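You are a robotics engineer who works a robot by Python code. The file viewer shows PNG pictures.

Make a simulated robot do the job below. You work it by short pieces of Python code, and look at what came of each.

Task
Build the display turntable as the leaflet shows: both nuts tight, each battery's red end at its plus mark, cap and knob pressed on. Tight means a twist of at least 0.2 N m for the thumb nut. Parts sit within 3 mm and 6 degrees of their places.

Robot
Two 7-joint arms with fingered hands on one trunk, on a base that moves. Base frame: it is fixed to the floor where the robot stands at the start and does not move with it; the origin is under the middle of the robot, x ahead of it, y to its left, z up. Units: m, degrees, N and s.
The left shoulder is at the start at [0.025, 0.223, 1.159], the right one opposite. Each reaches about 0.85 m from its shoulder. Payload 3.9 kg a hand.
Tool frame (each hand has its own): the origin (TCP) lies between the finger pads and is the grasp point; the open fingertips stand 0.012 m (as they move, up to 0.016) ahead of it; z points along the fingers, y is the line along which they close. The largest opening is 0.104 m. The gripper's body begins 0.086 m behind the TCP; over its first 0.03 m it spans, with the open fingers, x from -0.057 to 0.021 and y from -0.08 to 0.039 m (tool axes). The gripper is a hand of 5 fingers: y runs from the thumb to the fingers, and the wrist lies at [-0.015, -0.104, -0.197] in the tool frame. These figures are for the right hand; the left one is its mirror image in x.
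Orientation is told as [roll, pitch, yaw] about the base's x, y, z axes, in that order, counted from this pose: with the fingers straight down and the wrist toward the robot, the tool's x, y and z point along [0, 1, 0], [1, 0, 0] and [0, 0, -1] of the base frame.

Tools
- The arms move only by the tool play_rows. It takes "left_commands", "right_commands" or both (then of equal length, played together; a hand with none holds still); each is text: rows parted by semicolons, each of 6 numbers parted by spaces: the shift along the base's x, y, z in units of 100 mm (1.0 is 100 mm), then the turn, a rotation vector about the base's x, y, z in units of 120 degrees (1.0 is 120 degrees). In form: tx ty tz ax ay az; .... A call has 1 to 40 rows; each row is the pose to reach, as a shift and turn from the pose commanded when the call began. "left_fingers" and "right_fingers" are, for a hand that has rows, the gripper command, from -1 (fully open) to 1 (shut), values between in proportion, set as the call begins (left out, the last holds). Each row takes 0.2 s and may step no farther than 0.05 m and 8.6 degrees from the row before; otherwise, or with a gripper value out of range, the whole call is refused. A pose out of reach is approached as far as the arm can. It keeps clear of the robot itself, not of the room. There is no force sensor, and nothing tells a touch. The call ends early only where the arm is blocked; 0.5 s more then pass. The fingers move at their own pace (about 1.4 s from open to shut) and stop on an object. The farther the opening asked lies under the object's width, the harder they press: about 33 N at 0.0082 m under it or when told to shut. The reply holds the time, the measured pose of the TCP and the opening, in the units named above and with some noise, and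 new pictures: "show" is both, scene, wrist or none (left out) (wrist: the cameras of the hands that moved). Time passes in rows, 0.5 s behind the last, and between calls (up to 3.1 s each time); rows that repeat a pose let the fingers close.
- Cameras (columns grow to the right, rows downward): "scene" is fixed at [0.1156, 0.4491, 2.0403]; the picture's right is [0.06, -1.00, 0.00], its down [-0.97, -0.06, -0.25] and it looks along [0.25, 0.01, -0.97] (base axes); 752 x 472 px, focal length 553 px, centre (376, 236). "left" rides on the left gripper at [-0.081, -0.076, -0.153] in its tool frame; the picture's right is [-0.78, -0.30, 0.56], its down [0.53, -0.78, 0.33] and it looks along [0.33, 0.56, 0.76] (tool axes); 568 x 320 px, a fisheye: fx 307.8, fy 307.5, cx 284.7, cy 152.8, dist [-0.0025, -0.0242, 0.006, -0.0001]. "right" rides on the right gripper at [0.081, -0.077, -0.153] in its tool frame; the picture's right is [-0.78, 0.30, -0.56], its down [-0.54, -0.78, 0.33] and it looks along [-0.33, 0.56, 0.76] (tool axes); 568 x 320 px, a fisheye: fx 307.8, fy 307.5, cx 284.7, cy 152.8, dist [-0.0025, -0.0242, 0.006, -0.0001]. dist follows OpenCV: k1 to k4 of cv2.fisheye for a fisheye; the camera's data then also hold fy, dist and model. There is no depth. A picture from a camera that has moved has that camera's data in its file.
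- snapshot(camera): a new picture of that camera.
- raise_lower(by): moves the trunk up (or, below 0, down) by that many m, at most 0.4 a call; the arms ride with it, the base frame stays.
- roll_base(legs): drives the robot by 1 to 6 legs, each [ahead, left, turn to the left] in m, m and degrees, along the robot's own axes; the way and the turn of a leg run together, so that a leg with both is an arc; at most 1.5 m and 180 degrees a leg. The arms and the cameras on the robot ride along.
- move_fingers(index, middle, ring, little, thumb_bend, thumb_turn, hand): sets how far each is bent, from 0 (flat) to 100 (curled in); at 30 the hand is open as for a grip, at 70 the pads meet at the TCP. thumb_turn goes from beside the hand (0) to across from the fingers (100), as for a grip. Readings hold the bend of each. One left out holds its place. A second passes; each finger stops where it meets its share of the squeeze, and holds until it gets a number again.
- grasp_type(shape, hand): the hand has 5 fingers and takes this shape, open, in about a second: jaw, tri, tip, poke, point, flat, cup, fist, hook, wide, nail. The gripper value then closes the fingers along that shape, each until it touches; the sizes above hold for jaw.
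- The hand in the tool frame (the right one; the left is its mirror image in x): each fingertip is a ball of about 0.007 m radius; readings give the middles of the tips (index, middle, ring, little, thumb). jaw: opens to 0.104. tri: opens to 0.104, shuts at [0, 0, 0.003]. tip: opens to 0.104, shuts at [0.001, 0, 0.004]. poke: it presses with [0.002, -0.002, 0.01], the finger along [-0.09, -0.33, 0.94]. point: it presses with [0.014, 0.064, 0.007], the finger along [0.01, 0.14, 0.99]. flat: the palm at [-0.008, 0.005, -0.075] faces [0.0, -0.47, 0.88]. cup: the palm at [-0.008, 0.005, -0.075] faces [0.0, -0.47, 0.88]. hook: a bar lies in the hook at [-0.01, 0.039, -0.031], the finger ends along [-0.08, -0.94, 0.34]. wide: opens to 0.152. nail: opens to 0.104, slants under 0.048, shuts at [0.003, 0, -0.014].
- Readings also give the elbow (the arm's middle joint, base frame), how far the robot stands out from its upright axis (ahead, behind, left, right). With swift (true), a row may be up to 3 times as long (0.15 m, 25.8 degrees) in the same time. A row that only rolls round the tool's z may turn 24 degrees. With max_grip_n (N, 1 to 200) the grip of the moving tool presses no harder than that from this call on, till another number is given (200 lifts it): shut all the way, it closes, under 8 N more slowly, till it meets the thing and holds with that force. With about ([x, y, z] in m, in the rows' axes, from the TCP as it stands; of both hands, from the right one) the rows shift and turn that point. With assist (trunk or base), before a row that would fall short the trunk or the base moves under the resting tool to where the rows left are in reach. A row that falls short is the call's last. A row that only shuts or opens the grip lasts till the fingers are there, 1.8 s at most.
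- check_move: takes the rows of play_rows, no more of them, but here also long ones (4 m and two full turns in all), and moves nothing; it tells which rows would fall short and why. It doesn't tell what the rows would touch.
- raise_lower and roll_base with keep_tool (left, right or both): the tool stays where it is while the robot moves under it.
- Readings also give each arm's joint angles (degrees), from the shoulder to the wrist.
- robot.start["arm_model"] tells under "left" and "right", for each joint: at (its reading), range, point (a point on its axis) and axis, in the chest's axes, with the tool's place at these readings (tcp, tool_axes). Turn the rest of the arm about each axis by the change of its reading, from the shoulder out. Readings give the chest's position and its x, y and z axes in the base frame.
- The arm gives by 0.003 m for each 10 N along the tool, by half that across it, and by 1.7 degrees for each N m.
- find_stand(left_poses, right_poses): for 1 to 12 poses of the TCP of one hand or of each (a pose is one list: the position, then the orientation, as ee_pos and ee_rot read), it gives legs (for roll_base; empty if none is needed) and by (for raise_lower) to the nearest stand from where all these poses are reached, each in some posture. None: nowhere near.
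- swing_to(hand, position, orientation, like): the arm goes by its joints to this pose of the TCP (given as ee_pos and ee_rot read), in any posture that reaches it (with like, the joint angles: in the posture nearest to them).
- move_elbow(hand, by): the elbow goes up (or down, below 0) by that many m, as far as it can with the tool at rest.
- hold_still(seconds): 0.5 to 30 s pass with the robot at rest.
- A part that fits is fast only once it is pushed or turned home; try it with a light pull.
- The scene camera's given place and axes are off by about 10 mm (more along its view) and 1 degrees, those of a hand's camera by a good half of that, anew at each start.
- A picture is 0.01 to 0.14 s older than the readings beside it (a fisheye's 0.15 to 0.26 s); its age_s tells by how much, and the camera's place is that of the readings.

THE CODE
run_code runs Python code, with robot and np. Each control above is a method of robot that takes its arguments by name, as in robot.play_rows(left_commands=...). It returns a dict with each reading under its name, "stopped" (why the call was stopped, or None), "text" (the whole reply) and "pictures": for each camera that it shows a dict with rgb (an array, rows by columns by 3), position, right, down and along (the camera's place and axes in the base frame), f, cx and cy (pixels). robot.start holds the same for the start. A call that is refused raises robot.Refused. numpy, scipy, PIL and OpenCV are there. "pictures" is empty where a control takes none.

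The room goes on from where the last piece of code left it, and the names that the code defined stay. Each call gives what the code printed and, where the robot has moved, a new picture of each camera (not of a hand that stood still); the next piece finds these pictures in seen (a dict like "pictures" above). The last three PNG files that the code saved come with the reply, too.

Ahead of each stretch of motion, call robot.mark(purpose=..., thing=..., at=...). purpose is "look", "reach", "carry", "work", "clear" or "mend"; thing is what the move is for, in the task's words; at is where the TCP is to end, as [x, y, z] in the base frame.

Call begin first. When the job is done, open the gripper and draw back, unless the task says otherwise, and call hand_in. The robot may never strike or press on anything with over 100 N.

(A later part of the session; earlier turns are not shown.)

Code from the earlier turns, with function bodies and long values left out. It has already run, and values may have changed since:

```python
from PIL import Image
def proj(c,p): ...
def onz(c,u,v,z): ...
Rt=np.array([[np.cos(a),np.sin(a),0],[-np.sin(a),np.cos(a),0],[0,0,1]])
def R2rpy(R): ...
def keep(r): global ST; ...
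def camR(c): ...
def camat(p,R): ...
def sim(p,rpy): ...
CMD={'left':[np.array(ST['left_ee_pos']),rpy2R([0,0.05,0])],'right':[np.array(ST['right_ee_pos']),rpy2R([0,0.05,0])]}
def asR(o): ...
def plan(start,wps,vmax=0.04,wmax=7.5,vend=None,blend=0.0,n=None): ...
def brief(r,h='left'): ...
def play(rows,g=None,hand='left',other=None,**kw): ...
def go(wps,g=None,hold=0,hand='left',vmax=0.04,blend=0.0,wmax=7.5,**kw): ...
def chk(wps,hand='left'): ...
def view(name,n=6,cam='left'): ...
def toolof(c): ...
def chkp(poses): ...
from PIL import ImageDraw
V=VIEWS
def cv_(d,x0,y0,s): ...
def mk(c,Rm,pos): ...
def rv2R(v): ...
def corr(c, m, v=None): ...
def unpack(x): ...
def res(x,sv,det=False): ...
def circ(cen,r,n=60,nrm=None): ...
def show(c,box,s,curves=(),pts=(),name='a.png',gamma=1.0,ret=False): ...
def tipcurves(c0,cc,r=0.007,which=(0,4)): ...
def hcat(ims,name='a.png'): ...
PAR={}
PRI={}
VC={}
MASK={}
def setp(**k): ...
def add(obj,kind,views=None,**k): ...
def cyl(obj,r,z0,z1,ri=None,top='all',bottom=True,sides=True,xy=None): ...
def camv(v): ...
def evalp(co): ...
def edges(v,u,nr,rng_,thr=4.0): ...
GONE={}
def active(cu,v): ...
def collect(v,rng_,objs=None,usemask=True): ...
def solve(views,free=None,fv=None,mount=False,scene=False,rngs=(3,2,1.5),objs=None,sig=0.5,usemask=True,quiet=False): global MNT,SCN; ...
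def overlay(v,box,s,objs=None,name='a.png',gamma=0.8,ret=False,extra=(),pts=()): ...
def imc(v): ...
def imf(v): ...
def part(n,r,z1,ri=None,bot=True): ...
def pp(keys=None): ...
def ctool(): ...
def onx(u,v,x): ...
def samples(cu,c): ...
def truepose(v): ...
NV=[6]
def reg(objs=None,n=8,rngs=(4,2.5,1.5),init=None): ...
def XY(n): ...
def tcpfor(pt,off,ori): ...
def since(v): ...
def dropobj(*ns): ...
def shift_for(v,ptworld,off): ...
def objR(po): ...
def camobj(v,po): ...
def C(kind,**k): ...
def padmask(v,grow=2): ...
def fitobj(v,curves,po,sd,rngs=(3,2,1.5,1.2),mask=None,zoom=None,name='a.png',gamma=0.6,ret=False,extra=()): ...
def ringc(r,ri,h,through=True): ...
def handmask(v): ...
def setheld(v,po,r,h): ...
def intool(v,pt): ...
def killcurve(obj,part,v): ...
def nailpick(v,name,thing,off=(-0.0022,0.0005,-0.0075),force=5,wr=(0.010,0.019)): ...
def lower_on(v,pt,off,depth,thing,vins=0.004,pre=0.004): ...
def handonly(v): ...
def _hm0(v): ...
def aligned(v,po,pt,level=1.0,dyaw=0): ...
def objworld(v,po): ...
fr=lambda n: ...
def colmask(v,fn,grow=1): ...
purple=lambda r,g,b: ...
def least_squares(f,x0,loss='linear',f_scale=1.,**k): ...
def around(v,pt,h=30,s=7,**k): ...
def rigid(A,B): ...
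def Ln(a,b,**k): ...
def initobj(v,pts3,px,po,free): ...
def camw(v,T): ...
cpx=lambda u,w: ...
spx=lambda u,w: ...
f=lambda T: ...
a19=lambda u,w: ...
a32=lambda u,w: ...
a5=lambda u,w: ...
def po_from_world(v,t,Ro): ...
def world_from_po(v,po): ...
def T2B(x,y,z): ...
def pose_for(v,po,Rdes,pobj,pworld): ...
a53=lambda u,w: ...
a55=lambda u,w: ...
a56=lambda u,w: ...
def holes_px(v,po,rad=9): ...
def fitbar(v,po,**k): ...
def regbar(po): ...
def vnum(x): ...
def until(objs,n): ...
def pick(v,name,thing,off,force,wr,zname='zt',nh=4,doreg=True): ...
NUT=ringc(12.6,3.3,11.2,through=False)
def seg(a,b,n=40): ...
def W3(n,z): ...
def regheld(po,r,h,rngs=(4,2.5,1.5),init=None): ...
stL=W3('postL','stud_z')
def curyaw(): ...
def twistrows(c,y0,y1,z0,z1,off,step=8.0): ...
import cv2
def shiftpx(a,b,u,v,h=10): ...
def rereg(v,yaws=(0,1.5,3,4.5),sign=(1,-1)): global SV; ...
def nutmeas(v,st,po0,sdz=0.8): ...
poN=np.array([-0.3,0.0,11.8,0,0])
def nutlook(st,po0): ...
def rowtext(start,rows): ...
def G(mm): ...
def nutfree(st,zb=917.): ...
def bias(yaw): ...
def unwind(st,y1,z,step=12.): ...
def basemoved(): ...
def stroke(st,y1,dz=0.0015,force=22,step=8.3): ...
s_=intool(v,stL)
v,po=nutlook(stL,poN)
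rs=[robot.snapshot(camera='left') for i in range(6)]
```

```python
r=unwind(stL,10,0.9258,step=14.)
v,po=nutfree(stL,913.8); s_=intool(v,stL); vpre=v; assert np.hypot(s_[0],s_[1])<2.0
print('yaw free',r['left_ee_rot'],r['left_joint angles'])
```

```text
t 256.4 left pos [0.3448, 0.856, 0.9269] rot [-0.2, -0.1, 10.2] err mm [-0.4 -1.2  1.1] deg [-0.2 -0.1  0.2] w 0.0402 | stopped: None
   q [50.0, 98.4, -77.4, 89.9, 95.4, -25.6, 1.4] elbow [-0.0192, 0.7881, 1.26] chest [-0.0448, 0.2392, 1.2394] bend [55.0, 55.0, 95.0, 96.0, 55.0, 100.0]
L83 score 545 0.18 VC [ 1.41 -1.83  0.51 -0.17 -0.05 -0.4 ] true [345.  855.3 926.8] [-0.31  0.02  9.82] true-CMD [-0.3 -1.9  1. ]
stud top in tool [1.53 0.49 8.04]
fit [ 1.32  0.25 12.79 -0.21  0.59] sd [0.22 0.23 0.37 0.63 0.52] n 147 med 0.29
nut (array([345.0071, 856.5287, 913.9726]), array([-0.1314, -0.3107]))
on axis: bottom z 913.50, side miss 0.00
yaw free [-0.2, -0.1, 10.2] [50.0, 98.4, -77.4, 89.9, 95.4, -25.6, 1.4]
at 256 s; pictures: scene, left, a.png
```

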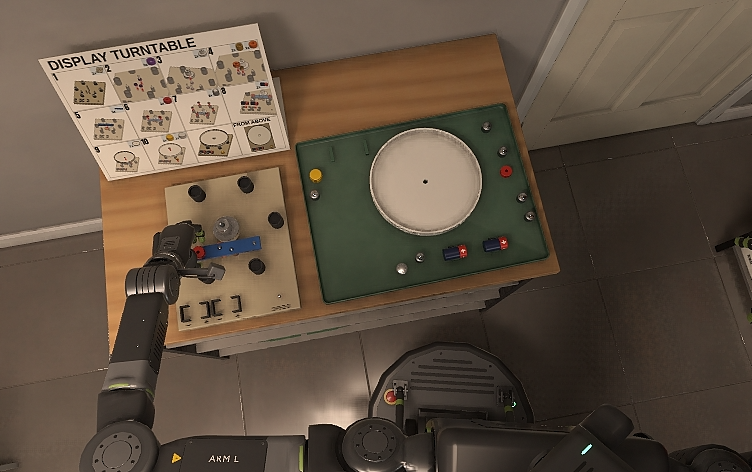

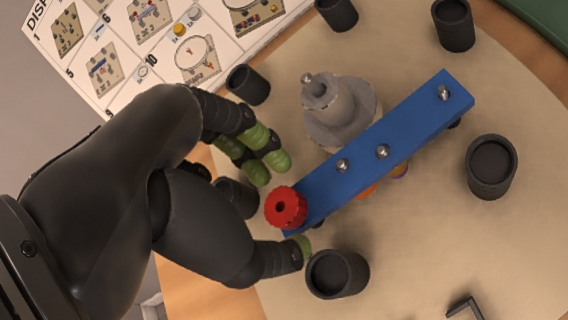

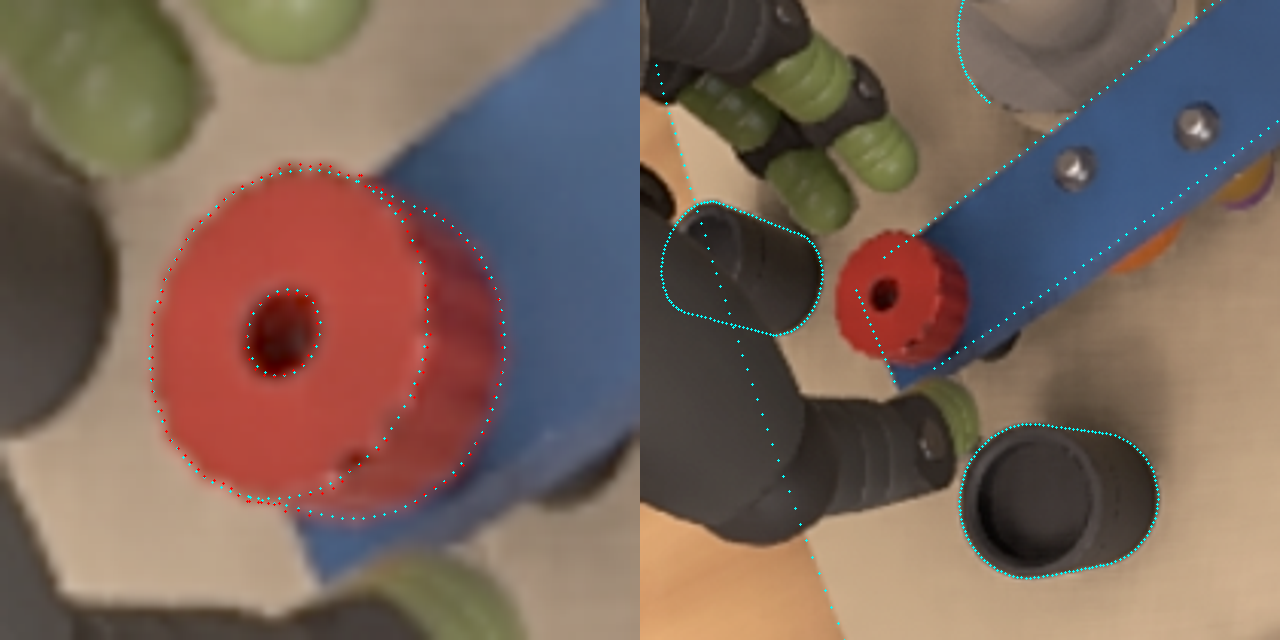

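```python
p0=CMD['left'][0].copy(); R0=CMD['left'][1]
p1=p0+[0,0.0012,-0.001]
r=play([(p1,R0)]*4,g=1,max_grip_n=40); print(r['left_fingertips'])
rows=[(p1+[0.0002*k/6,-0.0006*k/6,0],asR(10-7.5*k)) for k in range(1,7)]
r=play(rows+[rows[-1]]*2); print(r['left_fingertips']); basemoved()
v,po=nutlook(stL,poN)
```

```text
t 257.7 left pos [0.3455, 0.8573, 0.9251] rot [-0.2, -0.1, 10.2] err mm [ 0.3 -1.1  0.3] deg [-0.2 -0.1  0.2] w 0.0191 | stopped: None
   q [49.9, 98.2, -77.6, 89.5, 95.8, -25.4, 1.0] elbow [-0.0199, 0.7915, 1.2611] chest [-0.0445, 0.2393, 1.2394] bend [63.0, 64.0, 95.0, 96.0, 61.0, 100.0]
[[-0.0083, 0.0157, 0.004], [0.0087, 0.015, 0.0038], [0.0251, -0.0058, -0.0559], [0.036, -0.0094, -0.0625], [-0.0002, -0.0191, 0.0031]]
t 259.6 left pos [0.3479, 0.8654, 0.9252] rot [1.3, -0.8, -33.3] err mm [2.5 7.6 0.4] deg [ 0.6 -1.4  1.7] w 0.0127 | stopped: None
   q [58.3, 89.6, -81.0, 65.9, 139.3, -53.4, -79.3] elbow [0.0153, 0.7906, 1.2321] chest [-0.0439, 0.2427, 1.2405] bend [58.0, 74.0, 100.0, 100.0, 63.0, 96.0]
[[-0.0057, 0.022, 0.005], [0.01, -0.0016, -0.0036], [0.0259, -0.0037, -0.0651], [0.0369, -0.0058, -0.0706], [-0.0102, -0.0136, 0.001]]
base shift px 0.09 4
L84 score 438 0.2 VC [ 0.25  1.08  0.68 -0.14  0.11  0.25] true [346.8 866.4 924.7] [  1.15  -0.61 -33.17] true-CMD [ 1.3  8.6 -0.1]
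stud top in tool [-9.    3.87  5.88]
fit [-0.05  0.97 11.2  -3.15  1.3 ] sd [0.38 0.44 0.62 1.24 1.15] n 45 med 0.42
nut (array([347.7684, 865.9377, 913.5481]), array([-4.4814,  0.0053]))
on axis: bottom z 919.63, side miss 8.33
at 260 s; pictures: scene, left, a.png
```

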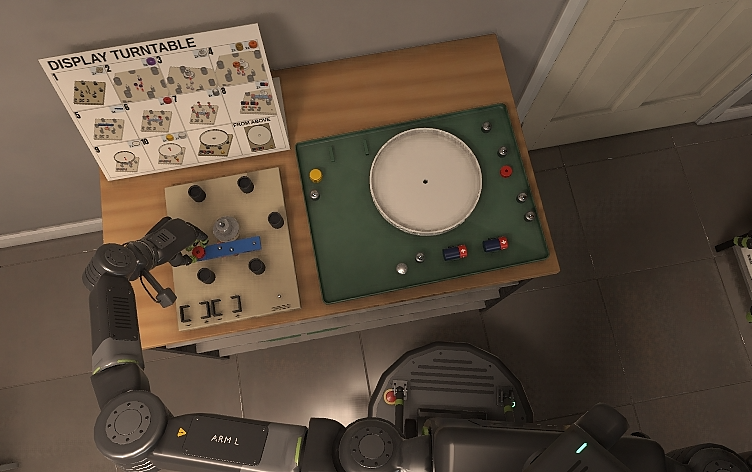

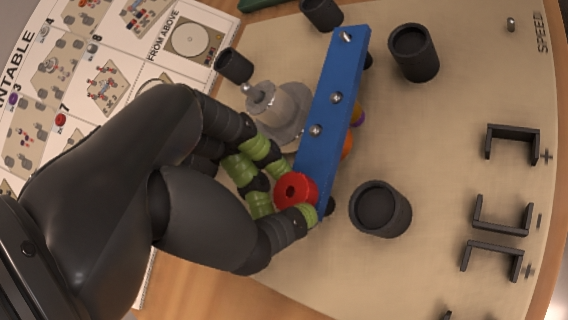

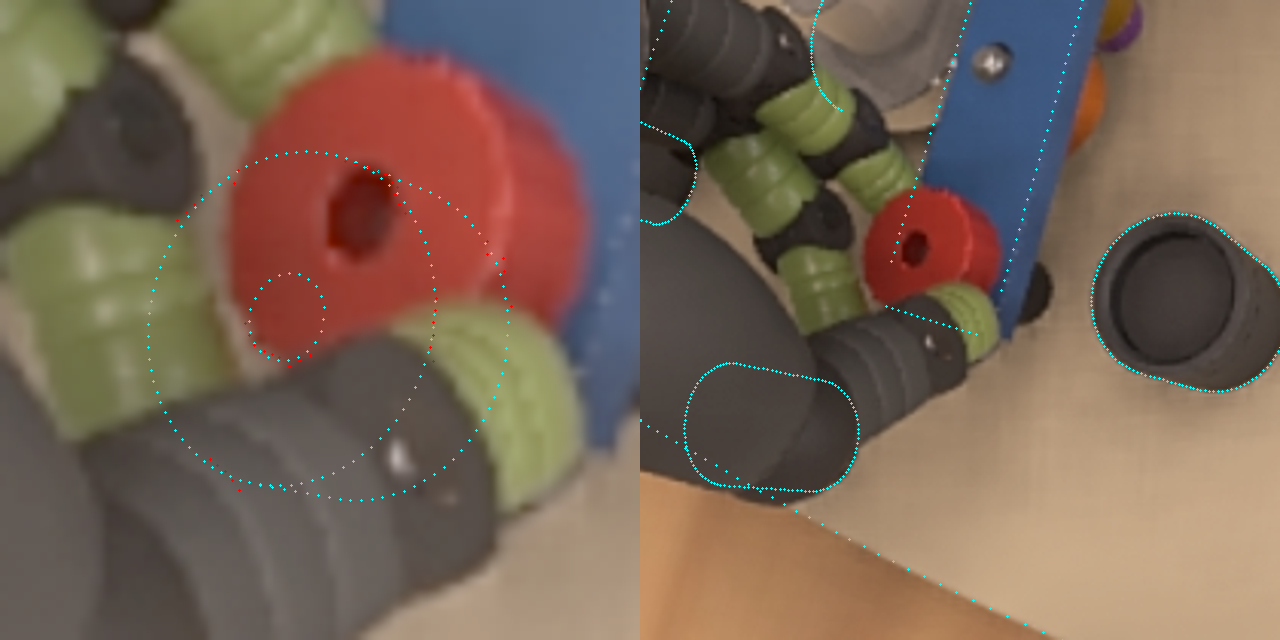

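```python
p0=CMD['left'][0].copy(); R0=CMD['left'][1]
robot.mark(purpose="clear",thing="thumb nut",at=(p0+[0,0.003,0.02]).round(3).tolist())
rows=[(p0+[0.001,0.003,0],R0),(p0+[0.0012,0.004,0],R0),(p0+[0.001,0.003,0.0005],R0),(p0+[0.0005,0.002,0.001],R0),(p0+[0,0.001,0.002],R0)]
r=play(rows,g=G(42)); print(r['left_fingertips'])
v,po=nutfree(stL,913.8)
```

```text
t 261.0 left pos [0.3473, 0.855, 0.9278] rot [0.0, -0.4, -35.0] err mm [ 1.9 -3.8  1. ] deg [-0.2 -0.3 -0. ] w 0.0452 | stopped: None
   q [58.5, 88.8, -80.6, 65.2, 138.6, -55.9, -79.2] elbow [0.0206, 0.786, 1.2285] chest [-0.0437, 0.2392, 1.2391] bend [53.0, 49.0, 97.0, 97.0, 54.0, 100.0]
[[-0.0088, 0.0287, 0.003], [0.0098, 0.0341, 0.004], [0.0255, -0.0081, -0.0581], [0.0371, -0.0088, -0.0634], [-0.0011, -0.0285, 0.0033]]
L85 score 407 0.18 VC [ 0.46 -1.67  1.8  -0.04 -0.07 -0.02] true [346.  855.5 927.7] [ -0.01  -0.18 -35.1 ] true-CMD [ 0.5 -3.3  0.9]
stud top in tool [ 0.66 -1.41  8.99]
fit [ 0.16 -1.44 13.68 -0.25 -0.21] sd [0.19 0.22 0.34 0.59 0.52] n 142 med 0.17
nut (array([344.8942, 856.3976, 914.0286]), array([-0.2346,  0.4268]))
on axis: bottom z 913.49, side miss 0.34
at 261 s; pictures: scene, left, a.png
```

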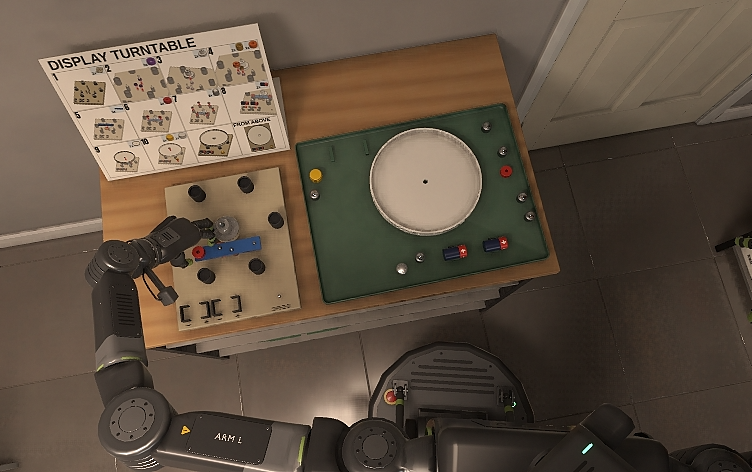

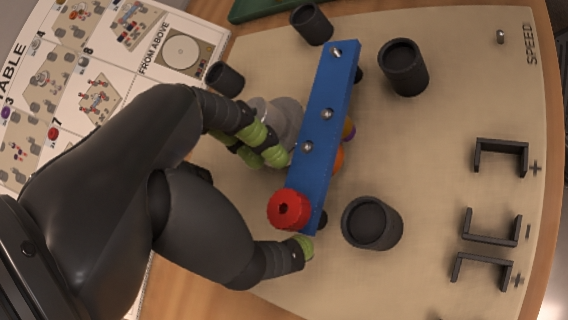

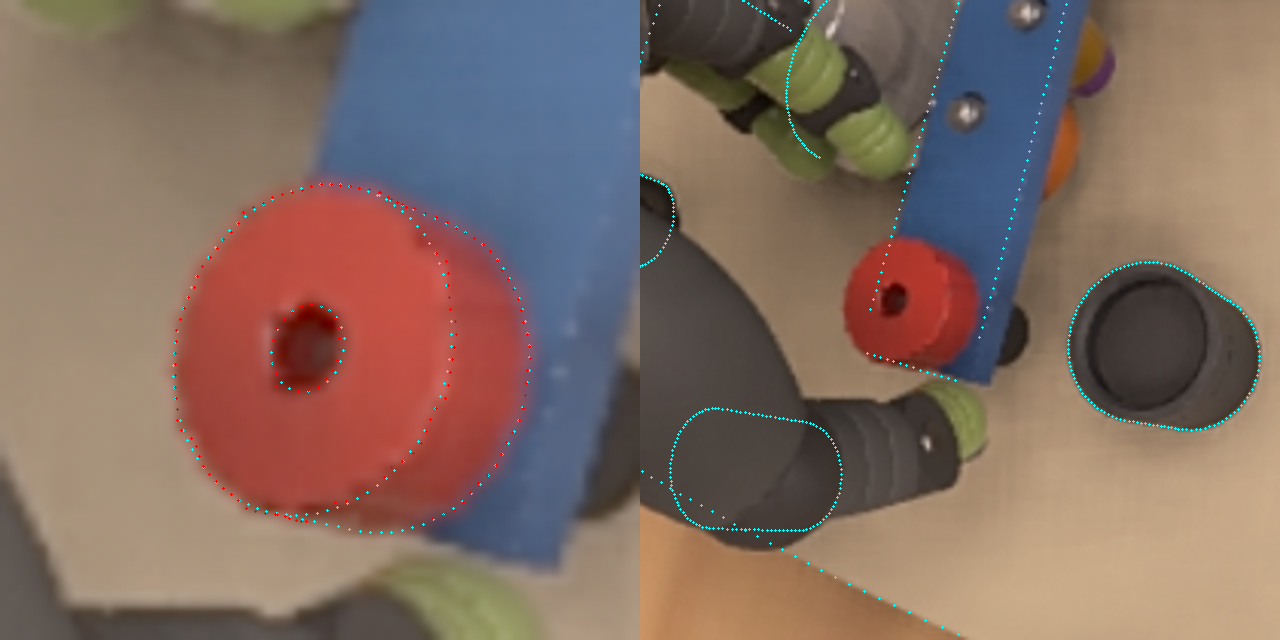

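```python
from scipy.ndimage import map_coordinates
def unwrap(v,st,zb,po=None):
    c=camv(v); th=np.radians(np.arange(-180,180,0.5))
    if po is not None: ctr=objworld(v,po)[0]/1000
    else: ctr=np.array([st[0],st[1],zb/1000])
    prof=[(r_,11.2) for r_ in np.arange(9,12.6,0.25)]+[(12.4,z) for z in np.arange(11.2,0,-0.25)]
    P=np.array([np.c_[ctr[0]+r_/1000*np.cos(th),ctr[1]+r_/1000*np.sin(th),np.full(len(th),ctr[2]+z/1000)] for r_,z in prof])
    u=proj(c,P.reshape(-1,3)); g=c['rgb'].astype(float)@[0.7,0.2,0.1]
    I=map_coordinates(g,[u[:,1],u[:,0]],order=3).reshape(P.shape[:2])
    return I
outs=[]
for k in ['L82','L83','L85']:
    po_=fitobj(k,NUT,np.r_[intool(k,[stL[0],stL[1],0.9138]),0,0],[1.5,1.5,.5,.3,.3],mask=handonly(k))
    I=unwrap(k,stL,913.6,po_); hp=I-cv2.GaussianBlur(I,(0,0),sigmaX=16,sigmaY=0.1)
    outs.append(np.clip(128+hp*10,0,255).astype(np.uint8)); outs.append(np.zeros((3,I.shape[1]),np.uint8))
im=Image.fromarray(np.vstack(outs)).resize((1440,3*sum(o.shape[0] for o in outs)),Image.BICUBIC).convert('RGB'); d_=ImageDraw.Draw(im)
for a in range(-180,180,30): d_.line([(a+180)*4,0,(a+180)*4,12],fill=(255,255,0)); d_.text(((a+180)*4+2,0),str(a),fill=(255,255,0))
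im.save('a.png')
```

```text
fit [-0.19  0.62 12.05 -0.21  0.18] sd [0.18 0.19 0.34 0.28 0.27] n 108 med 0.33
fit [ 1.26  0.24 12.79 -0.05  0.12] sd [0.17 0.16 0.29 0.27 0.26] n 146 med 0.27
fit [ 0.21 -1.43 13.75 -0.04 -0.03] sd [0.15 0.15 0.28 0.27 0.26] n 141 med 0.16
at 261 s; pictures: a.png
```

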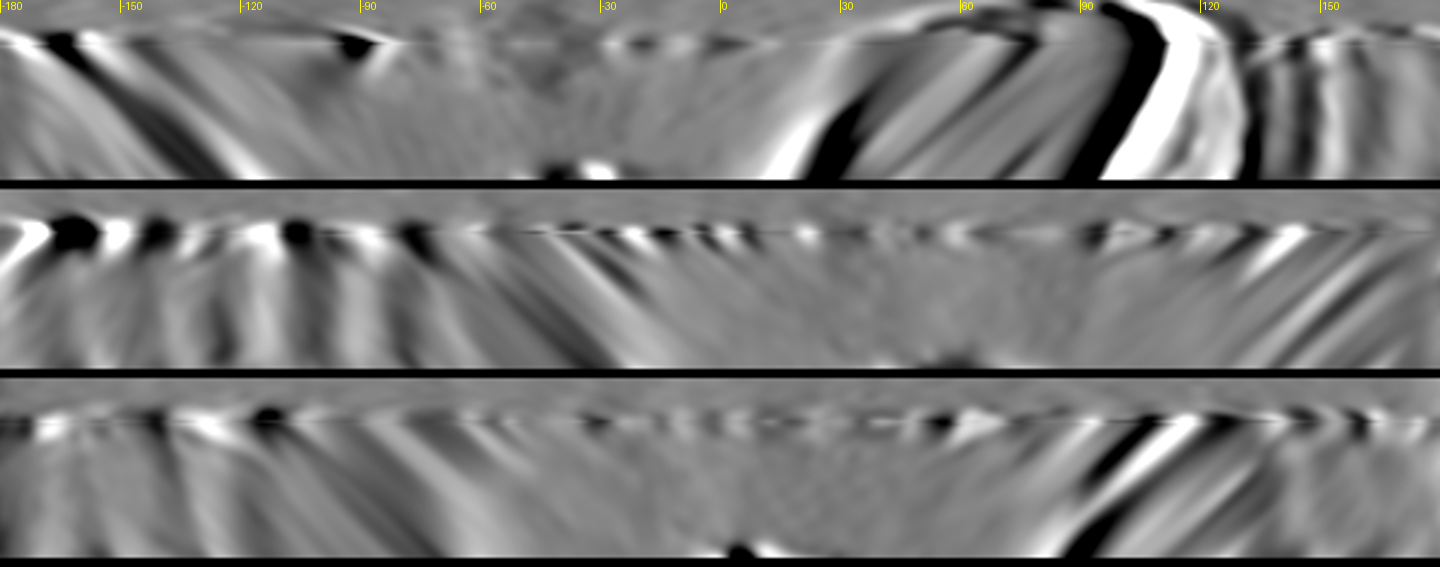

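```python
robot.mark(purpose="work",thing="thumb nut",at=[round(stL[0],3),round(stL[1],3),0.925])
R0=CMD['left'][1]; p1=np.array([stL[0],stL[1],0.9248])-bias(-35)+[0,0.0005,0]; print(p1,CMD['left'][0])
r=play([(p1,R0)]*5,g=1,max_grip_n=28); print(r['left_fingertips'])
r=play([(p1,asR(-35-a)) for a in (5,11,16)]); print(r['left_fingertips'])
```

```text
[0.3455 0.8568 0.9248] [0.3454 0.8588 0.9268]
t 262.7 left pos [0.3436, 0.8564, 0.9249] rot [0.0, -0.2, -34.9] err mm [-1.9 -0.4  0.1] deg [-0.1 -0.2  0.1] w 0.0153 | stopped: None
   q [58.2, 88.9, -80.7, 65.6, 138.8, -55.4, -79.2] elbow [0.0181, 0.7876, 1.2254] chest [-0.0445, 0.2397, 1.2395] bend [65.0, 64.0, 98.0, 99.0, 62.0, 100.0]
[[-0.0098, 0.0142, 0.0042], [0.0079, 0.0153, 0.004], [0.024, -0.007, -0.0597], [0.035, -0.0086, -0.0659], [-0.0007, -0.0166, 0.0027]]
t 263.9 left pos [0.345, 0.857, 0.9256] rot [0.0, -0.3, -50.9] err mm [-0.5  0.2  0.8] deg [-0.2 -0.2  0.1] w 0.0153 | stopped: None
   q [61.8, 82.6, -81.3, 54.1, 138.2, -70.5, -94.3] elbow [0.0528, 0.7849, 1.2123] chest [-0.0449, 0.2389, 1.2405] bend [64.0, 66.0, 100.0, 100.0, 62.0, 100.0]
[[-0.0098, 0.0142, 0.0042], [0.01, 0.0132, 0.0029], [0.0254, -0.0056, -0.0655], [0.0367, -0.0059, -0.0697], [-0.0032, -0.0174, 0.0034]]
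at 264 s; pictures: scene, left
```

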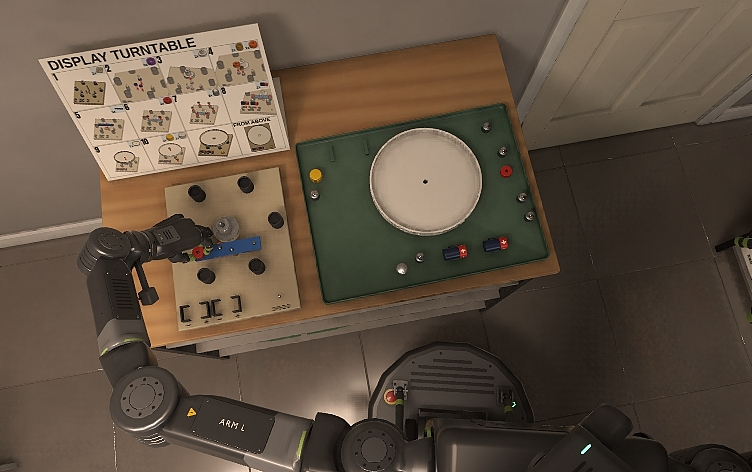

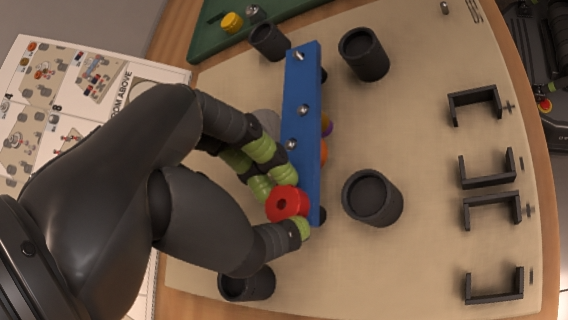

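```python
r=play([(p1,asR(-51-a)) for a in (5,10,10)]); print(r['left_fingertips'])
v='L%d'%NV[0]; NV[0]+=1; view(v,8); VC[v]=np.zeros(6); setheld(v,poN,14.6,12.2); MASK[v]=handmask(v)|handonly(v); rereg(v)
print(intool(v,stL)); overlay(v,(200,110,410,320),4)
```

```text
t 264.9 left pos [0.3454, 0.857, 0.9255] rot [-0.1, -0.5, -60.6] err mm [-0.1  0.2  0.7] deg [-0.5 -0.2  0.4] w 0.0145 | stopped: None
   q [65.6, 78.0, -84.2, 46.1, 137.4, -79.3, -103.6] elbow [0.077, 0.7786, 1.2066] chest [-0.0453, 0.2406, 1.2423] bend [64.0, 67.0, 100.0, 100.0, 62.0, 99.0]
[[-0.0098, 0.0142, 0.0042], [0.011, 0.0113, 0.0027], [0.0254, -0.0056, -0.0655], [0.0367, -0.0059, -0.0697], [-0.0053, -0.0173, 0.0032]]
L86 score 434 0.19 VC [ 0.67  0.84 -0.14  0.05  0.05  0.  ] true [345.  857.7 925.1] [ -0.    -0.26 -60.66] true-CMD [-0.4  0.9  0.3]
[-0.275   0.8208  6.3943]
at 265 s; pictures: scene, left, a.png
```

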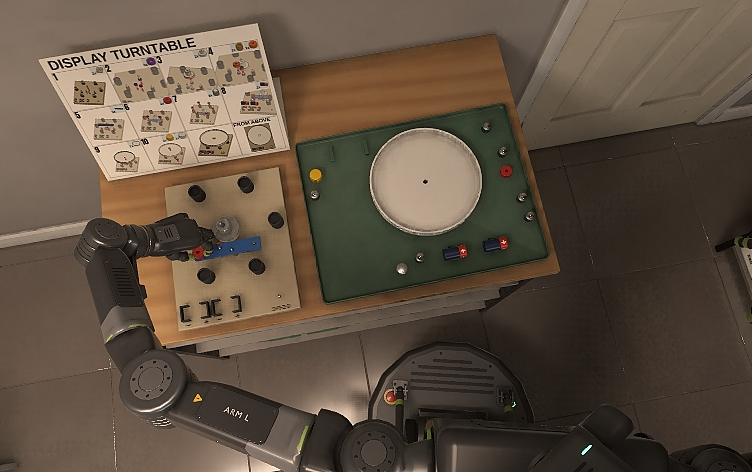

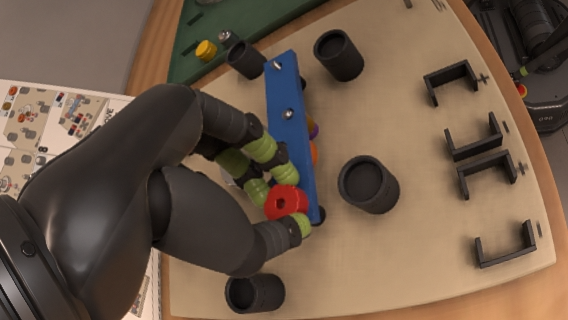

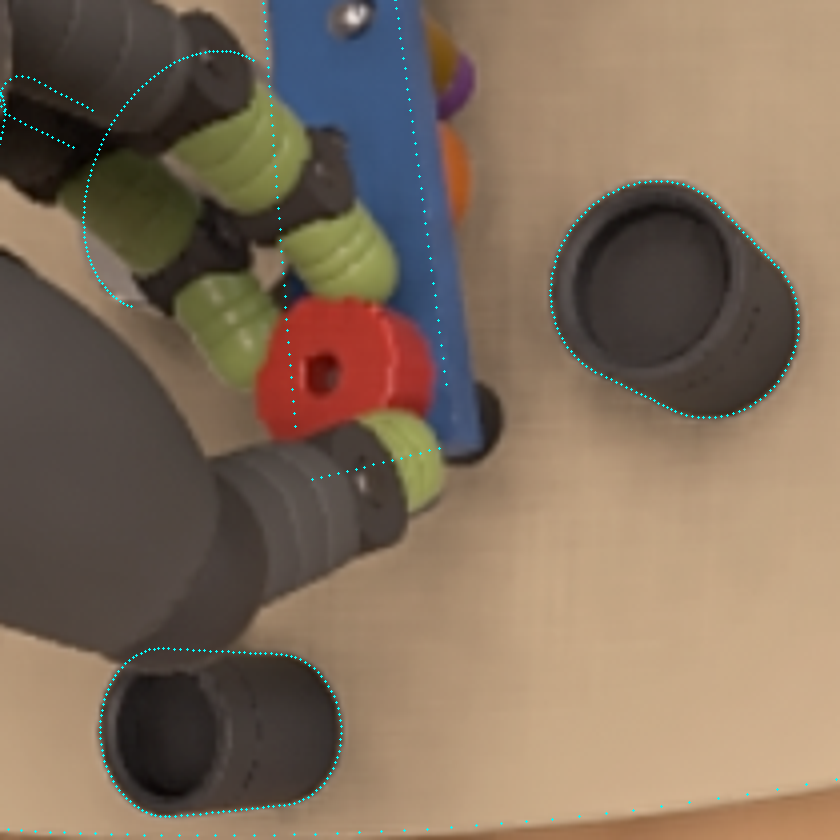

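```python
r=play([(p1,asR(-61-a)) for a in (3,5.5,5.5)]); print(r['left_fingertips'])
v='L%d'%NV[0]; NV[0]+=1; view(v,8); VC[v]=np.zeros(6); setheld(v,poN,14.6,12.2); MASK[v]=handmask(v)|handonly(v); rereg(v)
print(intool(v,stL)); overlay(v,(200,110,410,320),4)
```

```text
t 266.0 left pos [0.3448, 0.857, 0.9256] rot [-0.1, -0.2, -65.8] err mm [-0.7  0.2  0.8] deg [-0.2  0.   0.7] w 0.0142 | stopped: None
   q [66.2, 75.6, -83.8, 42.2, 135.6, -83.9, -108.1] elbow [0.0872, 0.7749, 1.2036] chest [-0.0452, 0.2404, 1.2423] bend [64.0, 66.0, 100.0, 100.0, 62.0, 100.0]
[[-0.0098, 0.0142, 0.0042], [0.0113, 0.0127, 0.0026], [0.0254, -0.0056, -0.0655], [0.0367, -0.0059, -0.0697], [-0.0022, -0.0166, 0.0032]]
L87 score 483 0.19 VC [-0.49  0.82  0.28  0.2   0.12  0.04] true [344.8 857.6 925.2] [ -0.11   0.14 -65.85] true-CMD [-0.7  0.8  0.4]
[0.0325 0.9411 6.4587]
at 266 s; pictures: scene, left, a.png
```

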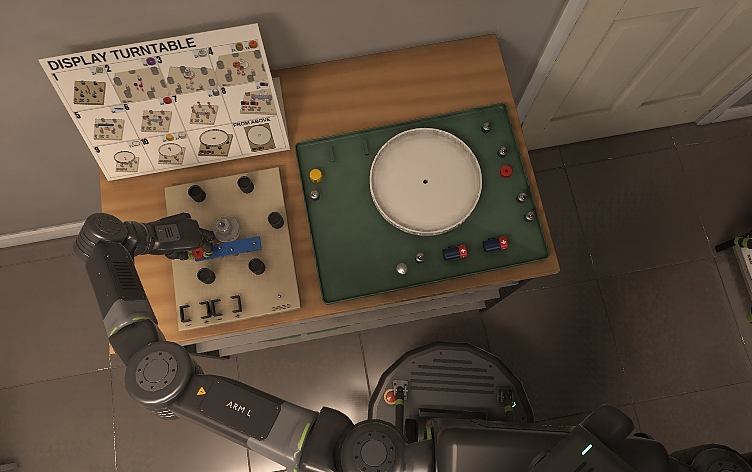

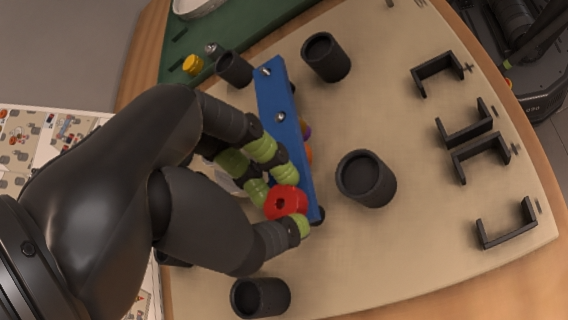

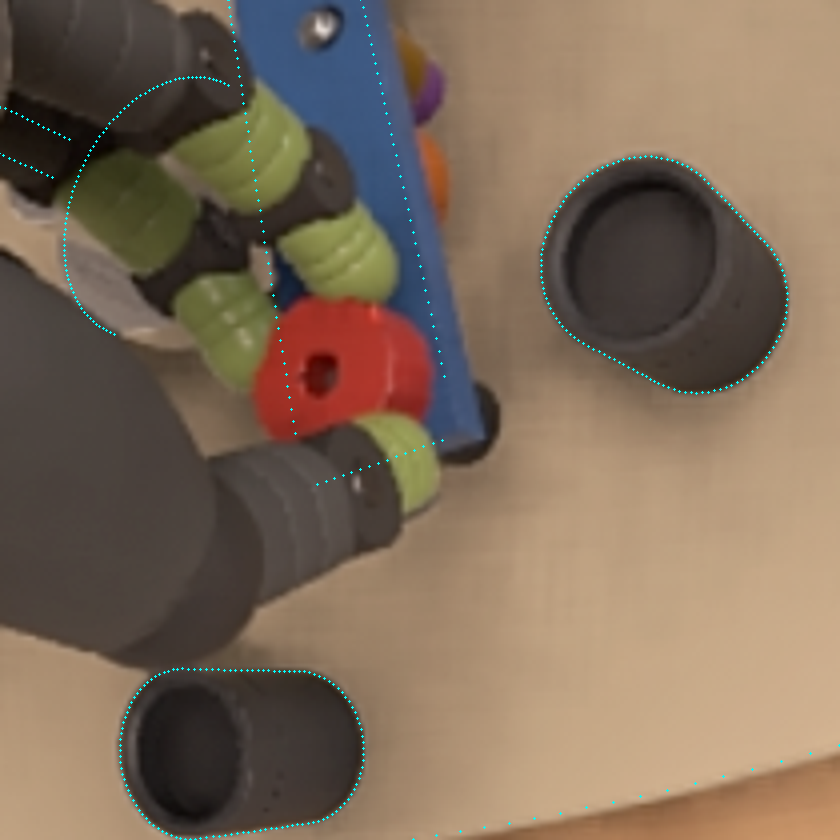

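```python
cS=camv('S2')
BP={'ball1':(486.5,126.5),'ball2':(503,151.5),'ball3':(522,197.5),'ball4':(529.5,216.5),'ball5':(420,257),'ballL':(314.5,194.5),'cap':(402,268),'batR':(495.5,244),'batL':(455,253)}
for k,(u,w) in BP.items():
    p=onz(cS,u,w,0.882); print(k,(p*1000).round(1),'T',(Rt@p*1000).round(1)[:2] if np.shape(Rt)==(3,3) else Rt@p[:2]*1000)
p=W3('nutR','zt'); print('nutR T',Rt@p*1000 if np.shape(Rt)==(3,3) else Rt@p[:2]*1000)
for u,w in [(505,104),(549,255),(324,301),(297,144)]:
    p=onz(cS,u,w,0.876); print((u,w),(p*1000).round(1),(Rt@p*1000).round(1) if np.shape(Rt)==(3,3) else Rt@p[:2]*1000)
show(cS,(380,90,570,290),6,name='a.png',gamma=0.7)
for y in (-60,-40,-20,0,20,40): print(y,chkp([([0.45,0.6,0.98],-50),([*XY('nutR'),0.876],y)])[:150])
```

```text
ball1 [683.4 248.9 882. ] T [722.7  81.7]
ball2 [623.5 211.3 882. ] T [655.7  59.2]
ball3 [515.8 169.5 882. ] T [541.2  43.9]
ball4 [472.7 153.6 882. ] T [495.5  38.5]
ball5 [368.6 389.6 882. ] T [449.7 292.3]
ballL [498.2 629.3 882. ] T [631.9 494.9]
cap [342.4 427.2 882. ] T [433. 335.]
batR [406.4 227.6 882. ] T [448.5 126. ]
batL [381.6 314.6 882. ] T [444.8 216.4]
nutR T [612.1608  61.4853 863.9116]
(505, 104) [746.  205.3 876. ] [773.3  24.7 876. ]
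(549, 255) [389.8 111.2 876. ] [405.   16.7 876. ]
(324, 301) [263.  589.3 876. ] [393.9 511.3 876. ]
(297, 144) [620.1 680.9 876. ] [762.4 516.5 876. ]
-60 every row is in reach
-40 every row is in reach
-20 every row is in reach
0 every row is in reach
20 every row is in reach
40 every row is in reach
at 266 s; pictures: scene, a.png
```

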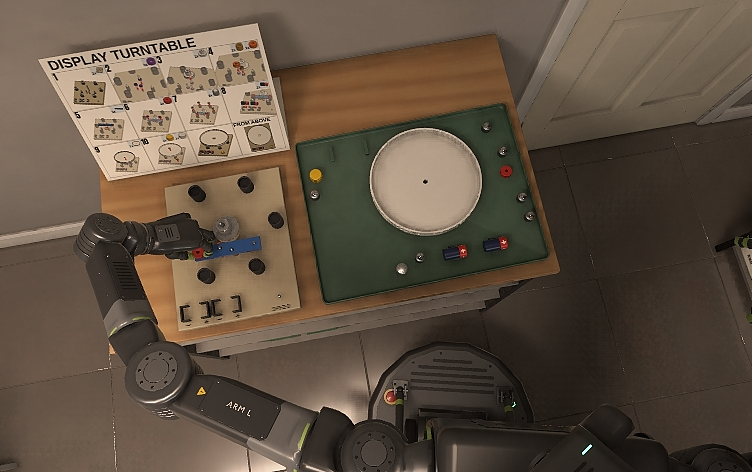

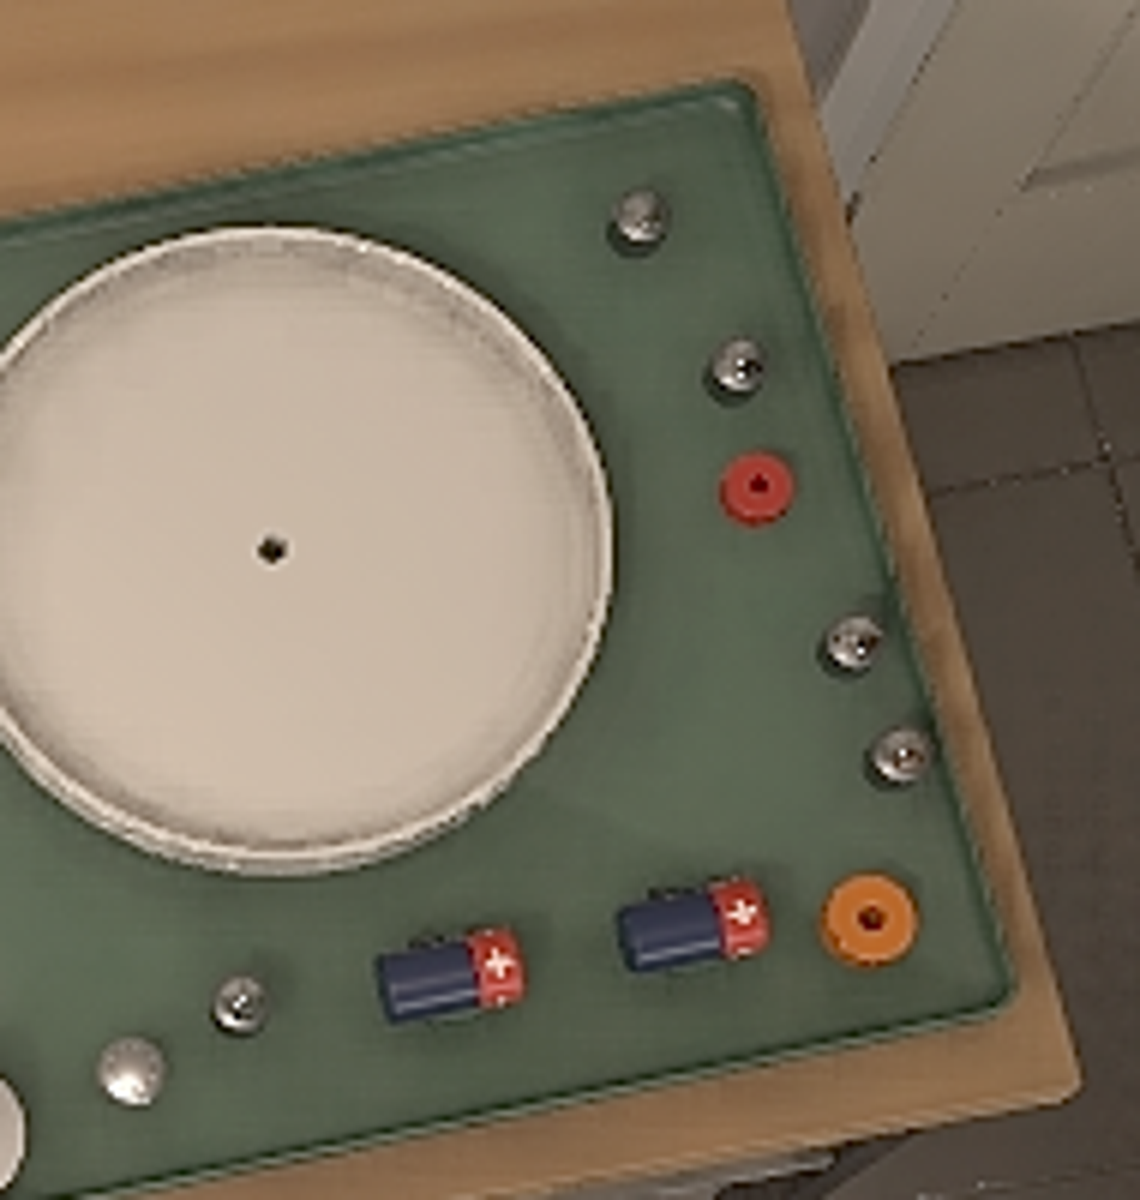

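```python
for y in (-45,55,70,85): print(y,chkp([([0.45,0.6,0.98],-50+ (y+50)*0.4),([*XY('nutR'),0.876],y)])[:220])
stR=W3('postR','stud_z')
t=robot.check_move(left_commands=rowtext(CMD['left'],[(np.array([*stR[:2],0.927]),asR(y)) for y in list(range(-60,181,20))+list(range(160,-161,-20))]))['text'].split('\n')[0]; print(t)
```

```text
-45 every row is in reach
55 left hand would fall short: row 2 (row 2: the arm would meet the robot's body; short by 0.005 m and 1.0 degrees; the last pose is in reach with the trunk moved by -0.15 m; with assist the robot looks for a place from whi
70 left hand would fall short: row 2 (row 2: the arm would meet the robot's body; short by 0.026 m and 5.0 degrees; the last pose is in reach with the trunk moved by -0.25 m; with assist the robot looks for a place from whi
85 left hand would fall short: row 2 (row 2: joint 2 at its end (1 is at the shoulder); short by 0.05 m and 9.0 degrees; no clear posture reaches the last pose from here; it does with the base 0.1 m ahead and 0.0 to the lef
every row is in reach
at 266 s; pictures: scene
```

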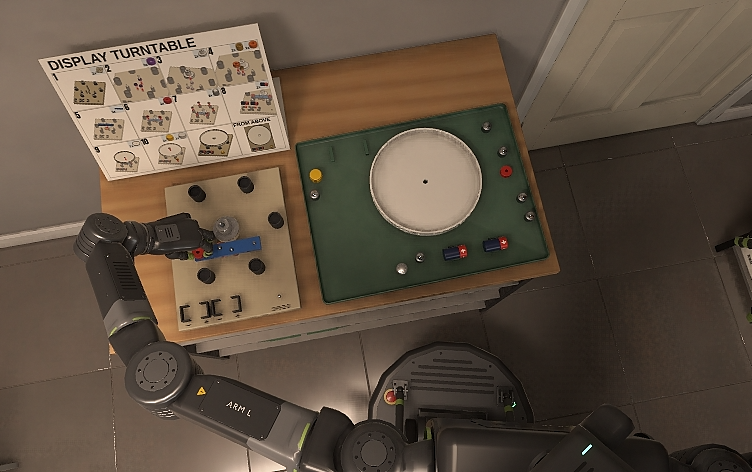

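```python
p0=CMD['left'][0].copy(); R0=CMD['left'][1]
Pn=XY('nutR')
wps=[(p0+[0,0,0.035],None,0.02),([0.40,0.74,0.99],-58),([Pn[0]-0.02,Pn[1]+0.05,0.94],-42),([Pn[0],Pn[1],0.905],-42,0.015)]
rows=[(p0,R0)]*3+plan(CMD['left'],wps,vmax=0.045); rows+=[rows[-1]]
print(len(rows),robot.check_move(left_commands=rowtext(CMD['left'],rows))['text'].split('\n')[0])
robot.mark(purpose="reach",thing="thumb nut",at=[round(Pn[0],3),round(Pn[1],3),0.876])
r=play(rows,g=G(36))
v=reg(); print(intool(v,W3('nutR','zt'))); overlay(v,(0,0,568,320),2.2)
```

```text
26 every row is in reach
t 272.9 left pos [0.5812, 0.2017, 0.9061] rot [0.0, 0.0, -41.9] err mm [ 0.5 -1.6  1.1] deg [0.  0.  0.1] w 0.0364 | stopped: None
   q [77.3, 10.9, -93.5, 61.3, 73.0, -42.3, 14.0] elbow [0.3134, 0.5052, 1.1672] chest [-0.0427, 0.2359, 1.2398] bend [56.0, 56.0, 95.0, 96.0, 56.0, 100.0]
{'L88': (162, 0.21)}
L88 VC [ 1.03 -1.58 -1.74 -0.   -0.03 -0.16] true [581.2 200.5 902.5] [ -0.03   0.22 -42.1 ] true-CMD [ 0.5 -2.8 -2.5]
[ 1.7785 -2.0838 38.5704]
at 273 s; pictures: scene, left, a.png
```

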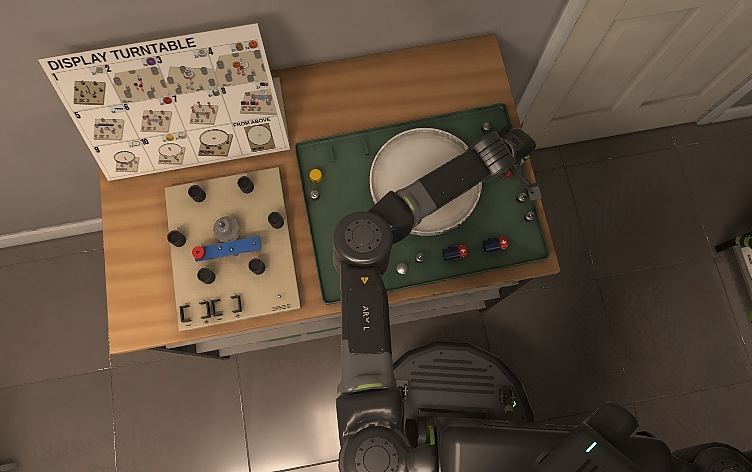

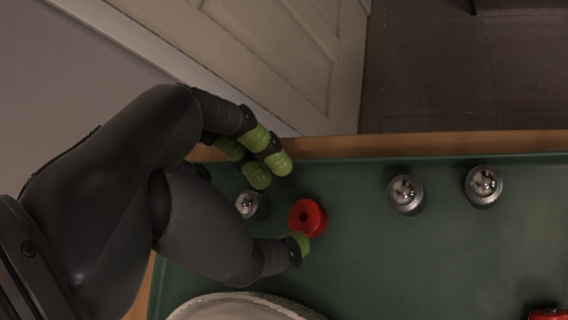

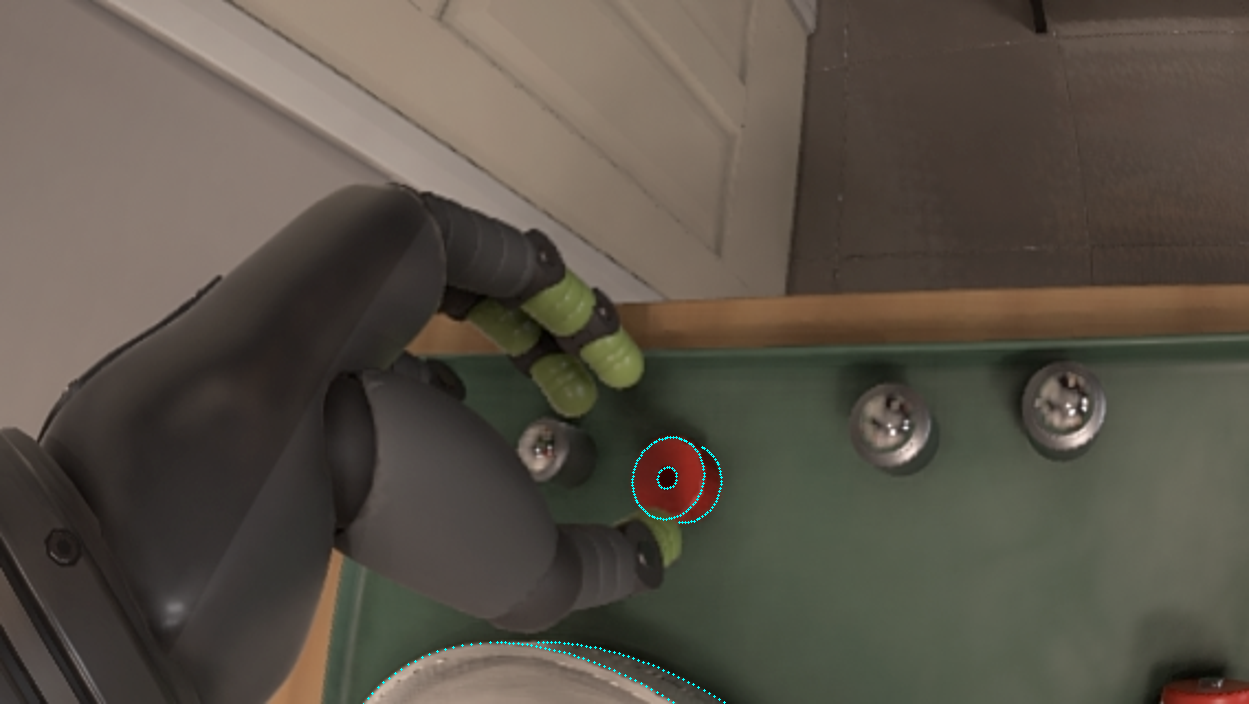

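```python
PRI['nutR_x']=(PAR['nutR_x'],2.); PRI['nutR_y']=(PAR['nutR_y'],2.)
others=[k for k in V if k[0]=='L' and k in VC and k!=v and (lambda u:5<u[0]<563 and 5<u[1]<315)(proj(camv(k),W3('nutR','zt'))) and np.linalg.norm(camv(k)['position']-W3('nutR','zt'))<0.42 and (W3('nutR','zt')-camv(k)['position'])@camv(k)['along']>0.05]
print(others)
VC[v]=np.zeros(6)
sd=solve([v,'S2']+others,free=['nutR_x','nutR_y'],fv=[v],rngs=(4,2.5,1.5),objs=['nutR','platter']); print(sd,XY('nutR'),VC[v])
p,R=truepose(v); print((p-CMD['left'][0])*1000,intool(v,W3('nutR','zt')))
c=camv(v)
for nm,(u,w,z) in {'ball2':(246.5,205,0.882),'wall':(300,158,0.876),'wall2':(330,157,0.876)}.items(): print(nm,intool(v,onz(c,u,w,z)).round(1))
overlay(v,(200,130,530,320),4)
```

```text
['L37', 'L38']
{'L88': (162, 0.2), 'S2': (340, 0.09), 'L37': (23, 0.18), 'L38': (31, 0.15)}
{'nutR_x': np.float64(0.27939390811461023), 'nutR_y': np.float64(0.19101673029252642)} [0.581 0.203] [ 0.8608 -1.8371 -0.9728 -0.0309  0.0117 -0.0528]
[ 0.3097 -3.0512 -1.7579] [ 2.071  -1.6566 39.3347]
ball2 [38.5 25.8 21.1]
wall [-12.4  37.8  27.1]
wall2 [-32.6  24.9  27.2]
at 273 s; pictures: a.png
```

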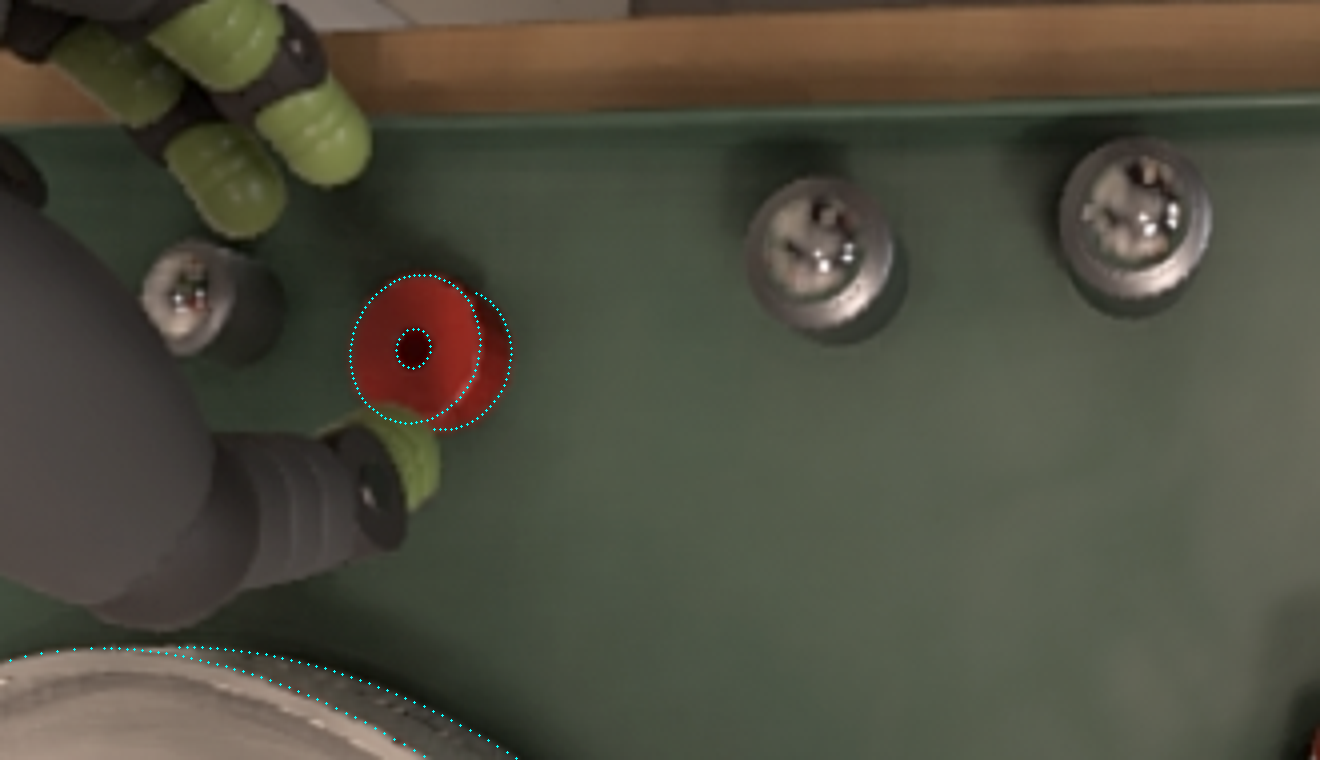

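```python
def descend(v,pt,off,thing):
    d=shift_for(v,pt,np.array(off)/1000); print('shift',d)
    p0=CMD['left'][0].copy()
    robot.mark(purpose="reach",thing=thing,at=(p0+d).round(3).tolist())
    r=go([(p0+[d[0],d[1],d[2]*0.4],None,0.012),(p0+d,None,0.008)])
    v=reg(init=VC[v]); e=intool(v,pt); print('in tool',e.round(2)); return v,e
v,e=descend(v,W3('nutR','zt'),(0,0.3,11.8),'thumb nut')
assert abs(e[0])<1.8 and abs(e[1])<2.5 and 10.5<e[2]<13.3
r=play([tuple(CMD['left'])]*3,g=1,max_grip_n=14); print(r['left_fingertips'])
GONE['nutR']=len(V)
v='L%d'%NV[0]; NV[0]+=1; view(v,8); VC[v]=np.zeros(6)
po,im=fitobj(v,NUT,[e[0],0,e[2],0,0],[1.5,1.5,0.7,3,3],mask=handonly(v),zoom=((245,165,325,245),8),ret=True); im.save('a.png')
```

```text
shift [-0.0002  0.0029 -0.0275]
t 274.2 left pos [0.5795, 0.205, 0.8791] rot [0.0, 0.1, -41.9] err mm [-1.  -1.2  1.6] deg [0.1 0.1 0.1] w 0.0364 | stopped: None
   q [74.5, 10.2, -93.7, 58.8, 72.1, -40.0, 12.6] elbow [0.3101, 0.4953, 1.1508] chest [-0.0427, 0.2359, 1.2398] bend [56.0, 56.0, 95.0, 96.0, 56.0, 100.0]
{'L89': (170, 0.27)}
L89 VC [ 0.82 -1.36 -0.21 -0.03  0.02 -0.02] true [580.3 203.6 877.8] [ -0.17   0.25 -41.98] true-CMD [-0.2 -2.6  0.3]
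in tool [ 0.04  1.05 13.84]
Traceback (most recent call last):
  File "code125", line 8, in <module>
    assert abs(e[0])<1.8 and abs(e[1])<2.5 and 10.5<e[2]<13.3
           ^^^^^^^^^^^^^^^^^^^^^^^^^^^^^^^^^^^^^^^^^^^^^^^^^^
AssertionError
at 274 s; pictures: scene, left
```

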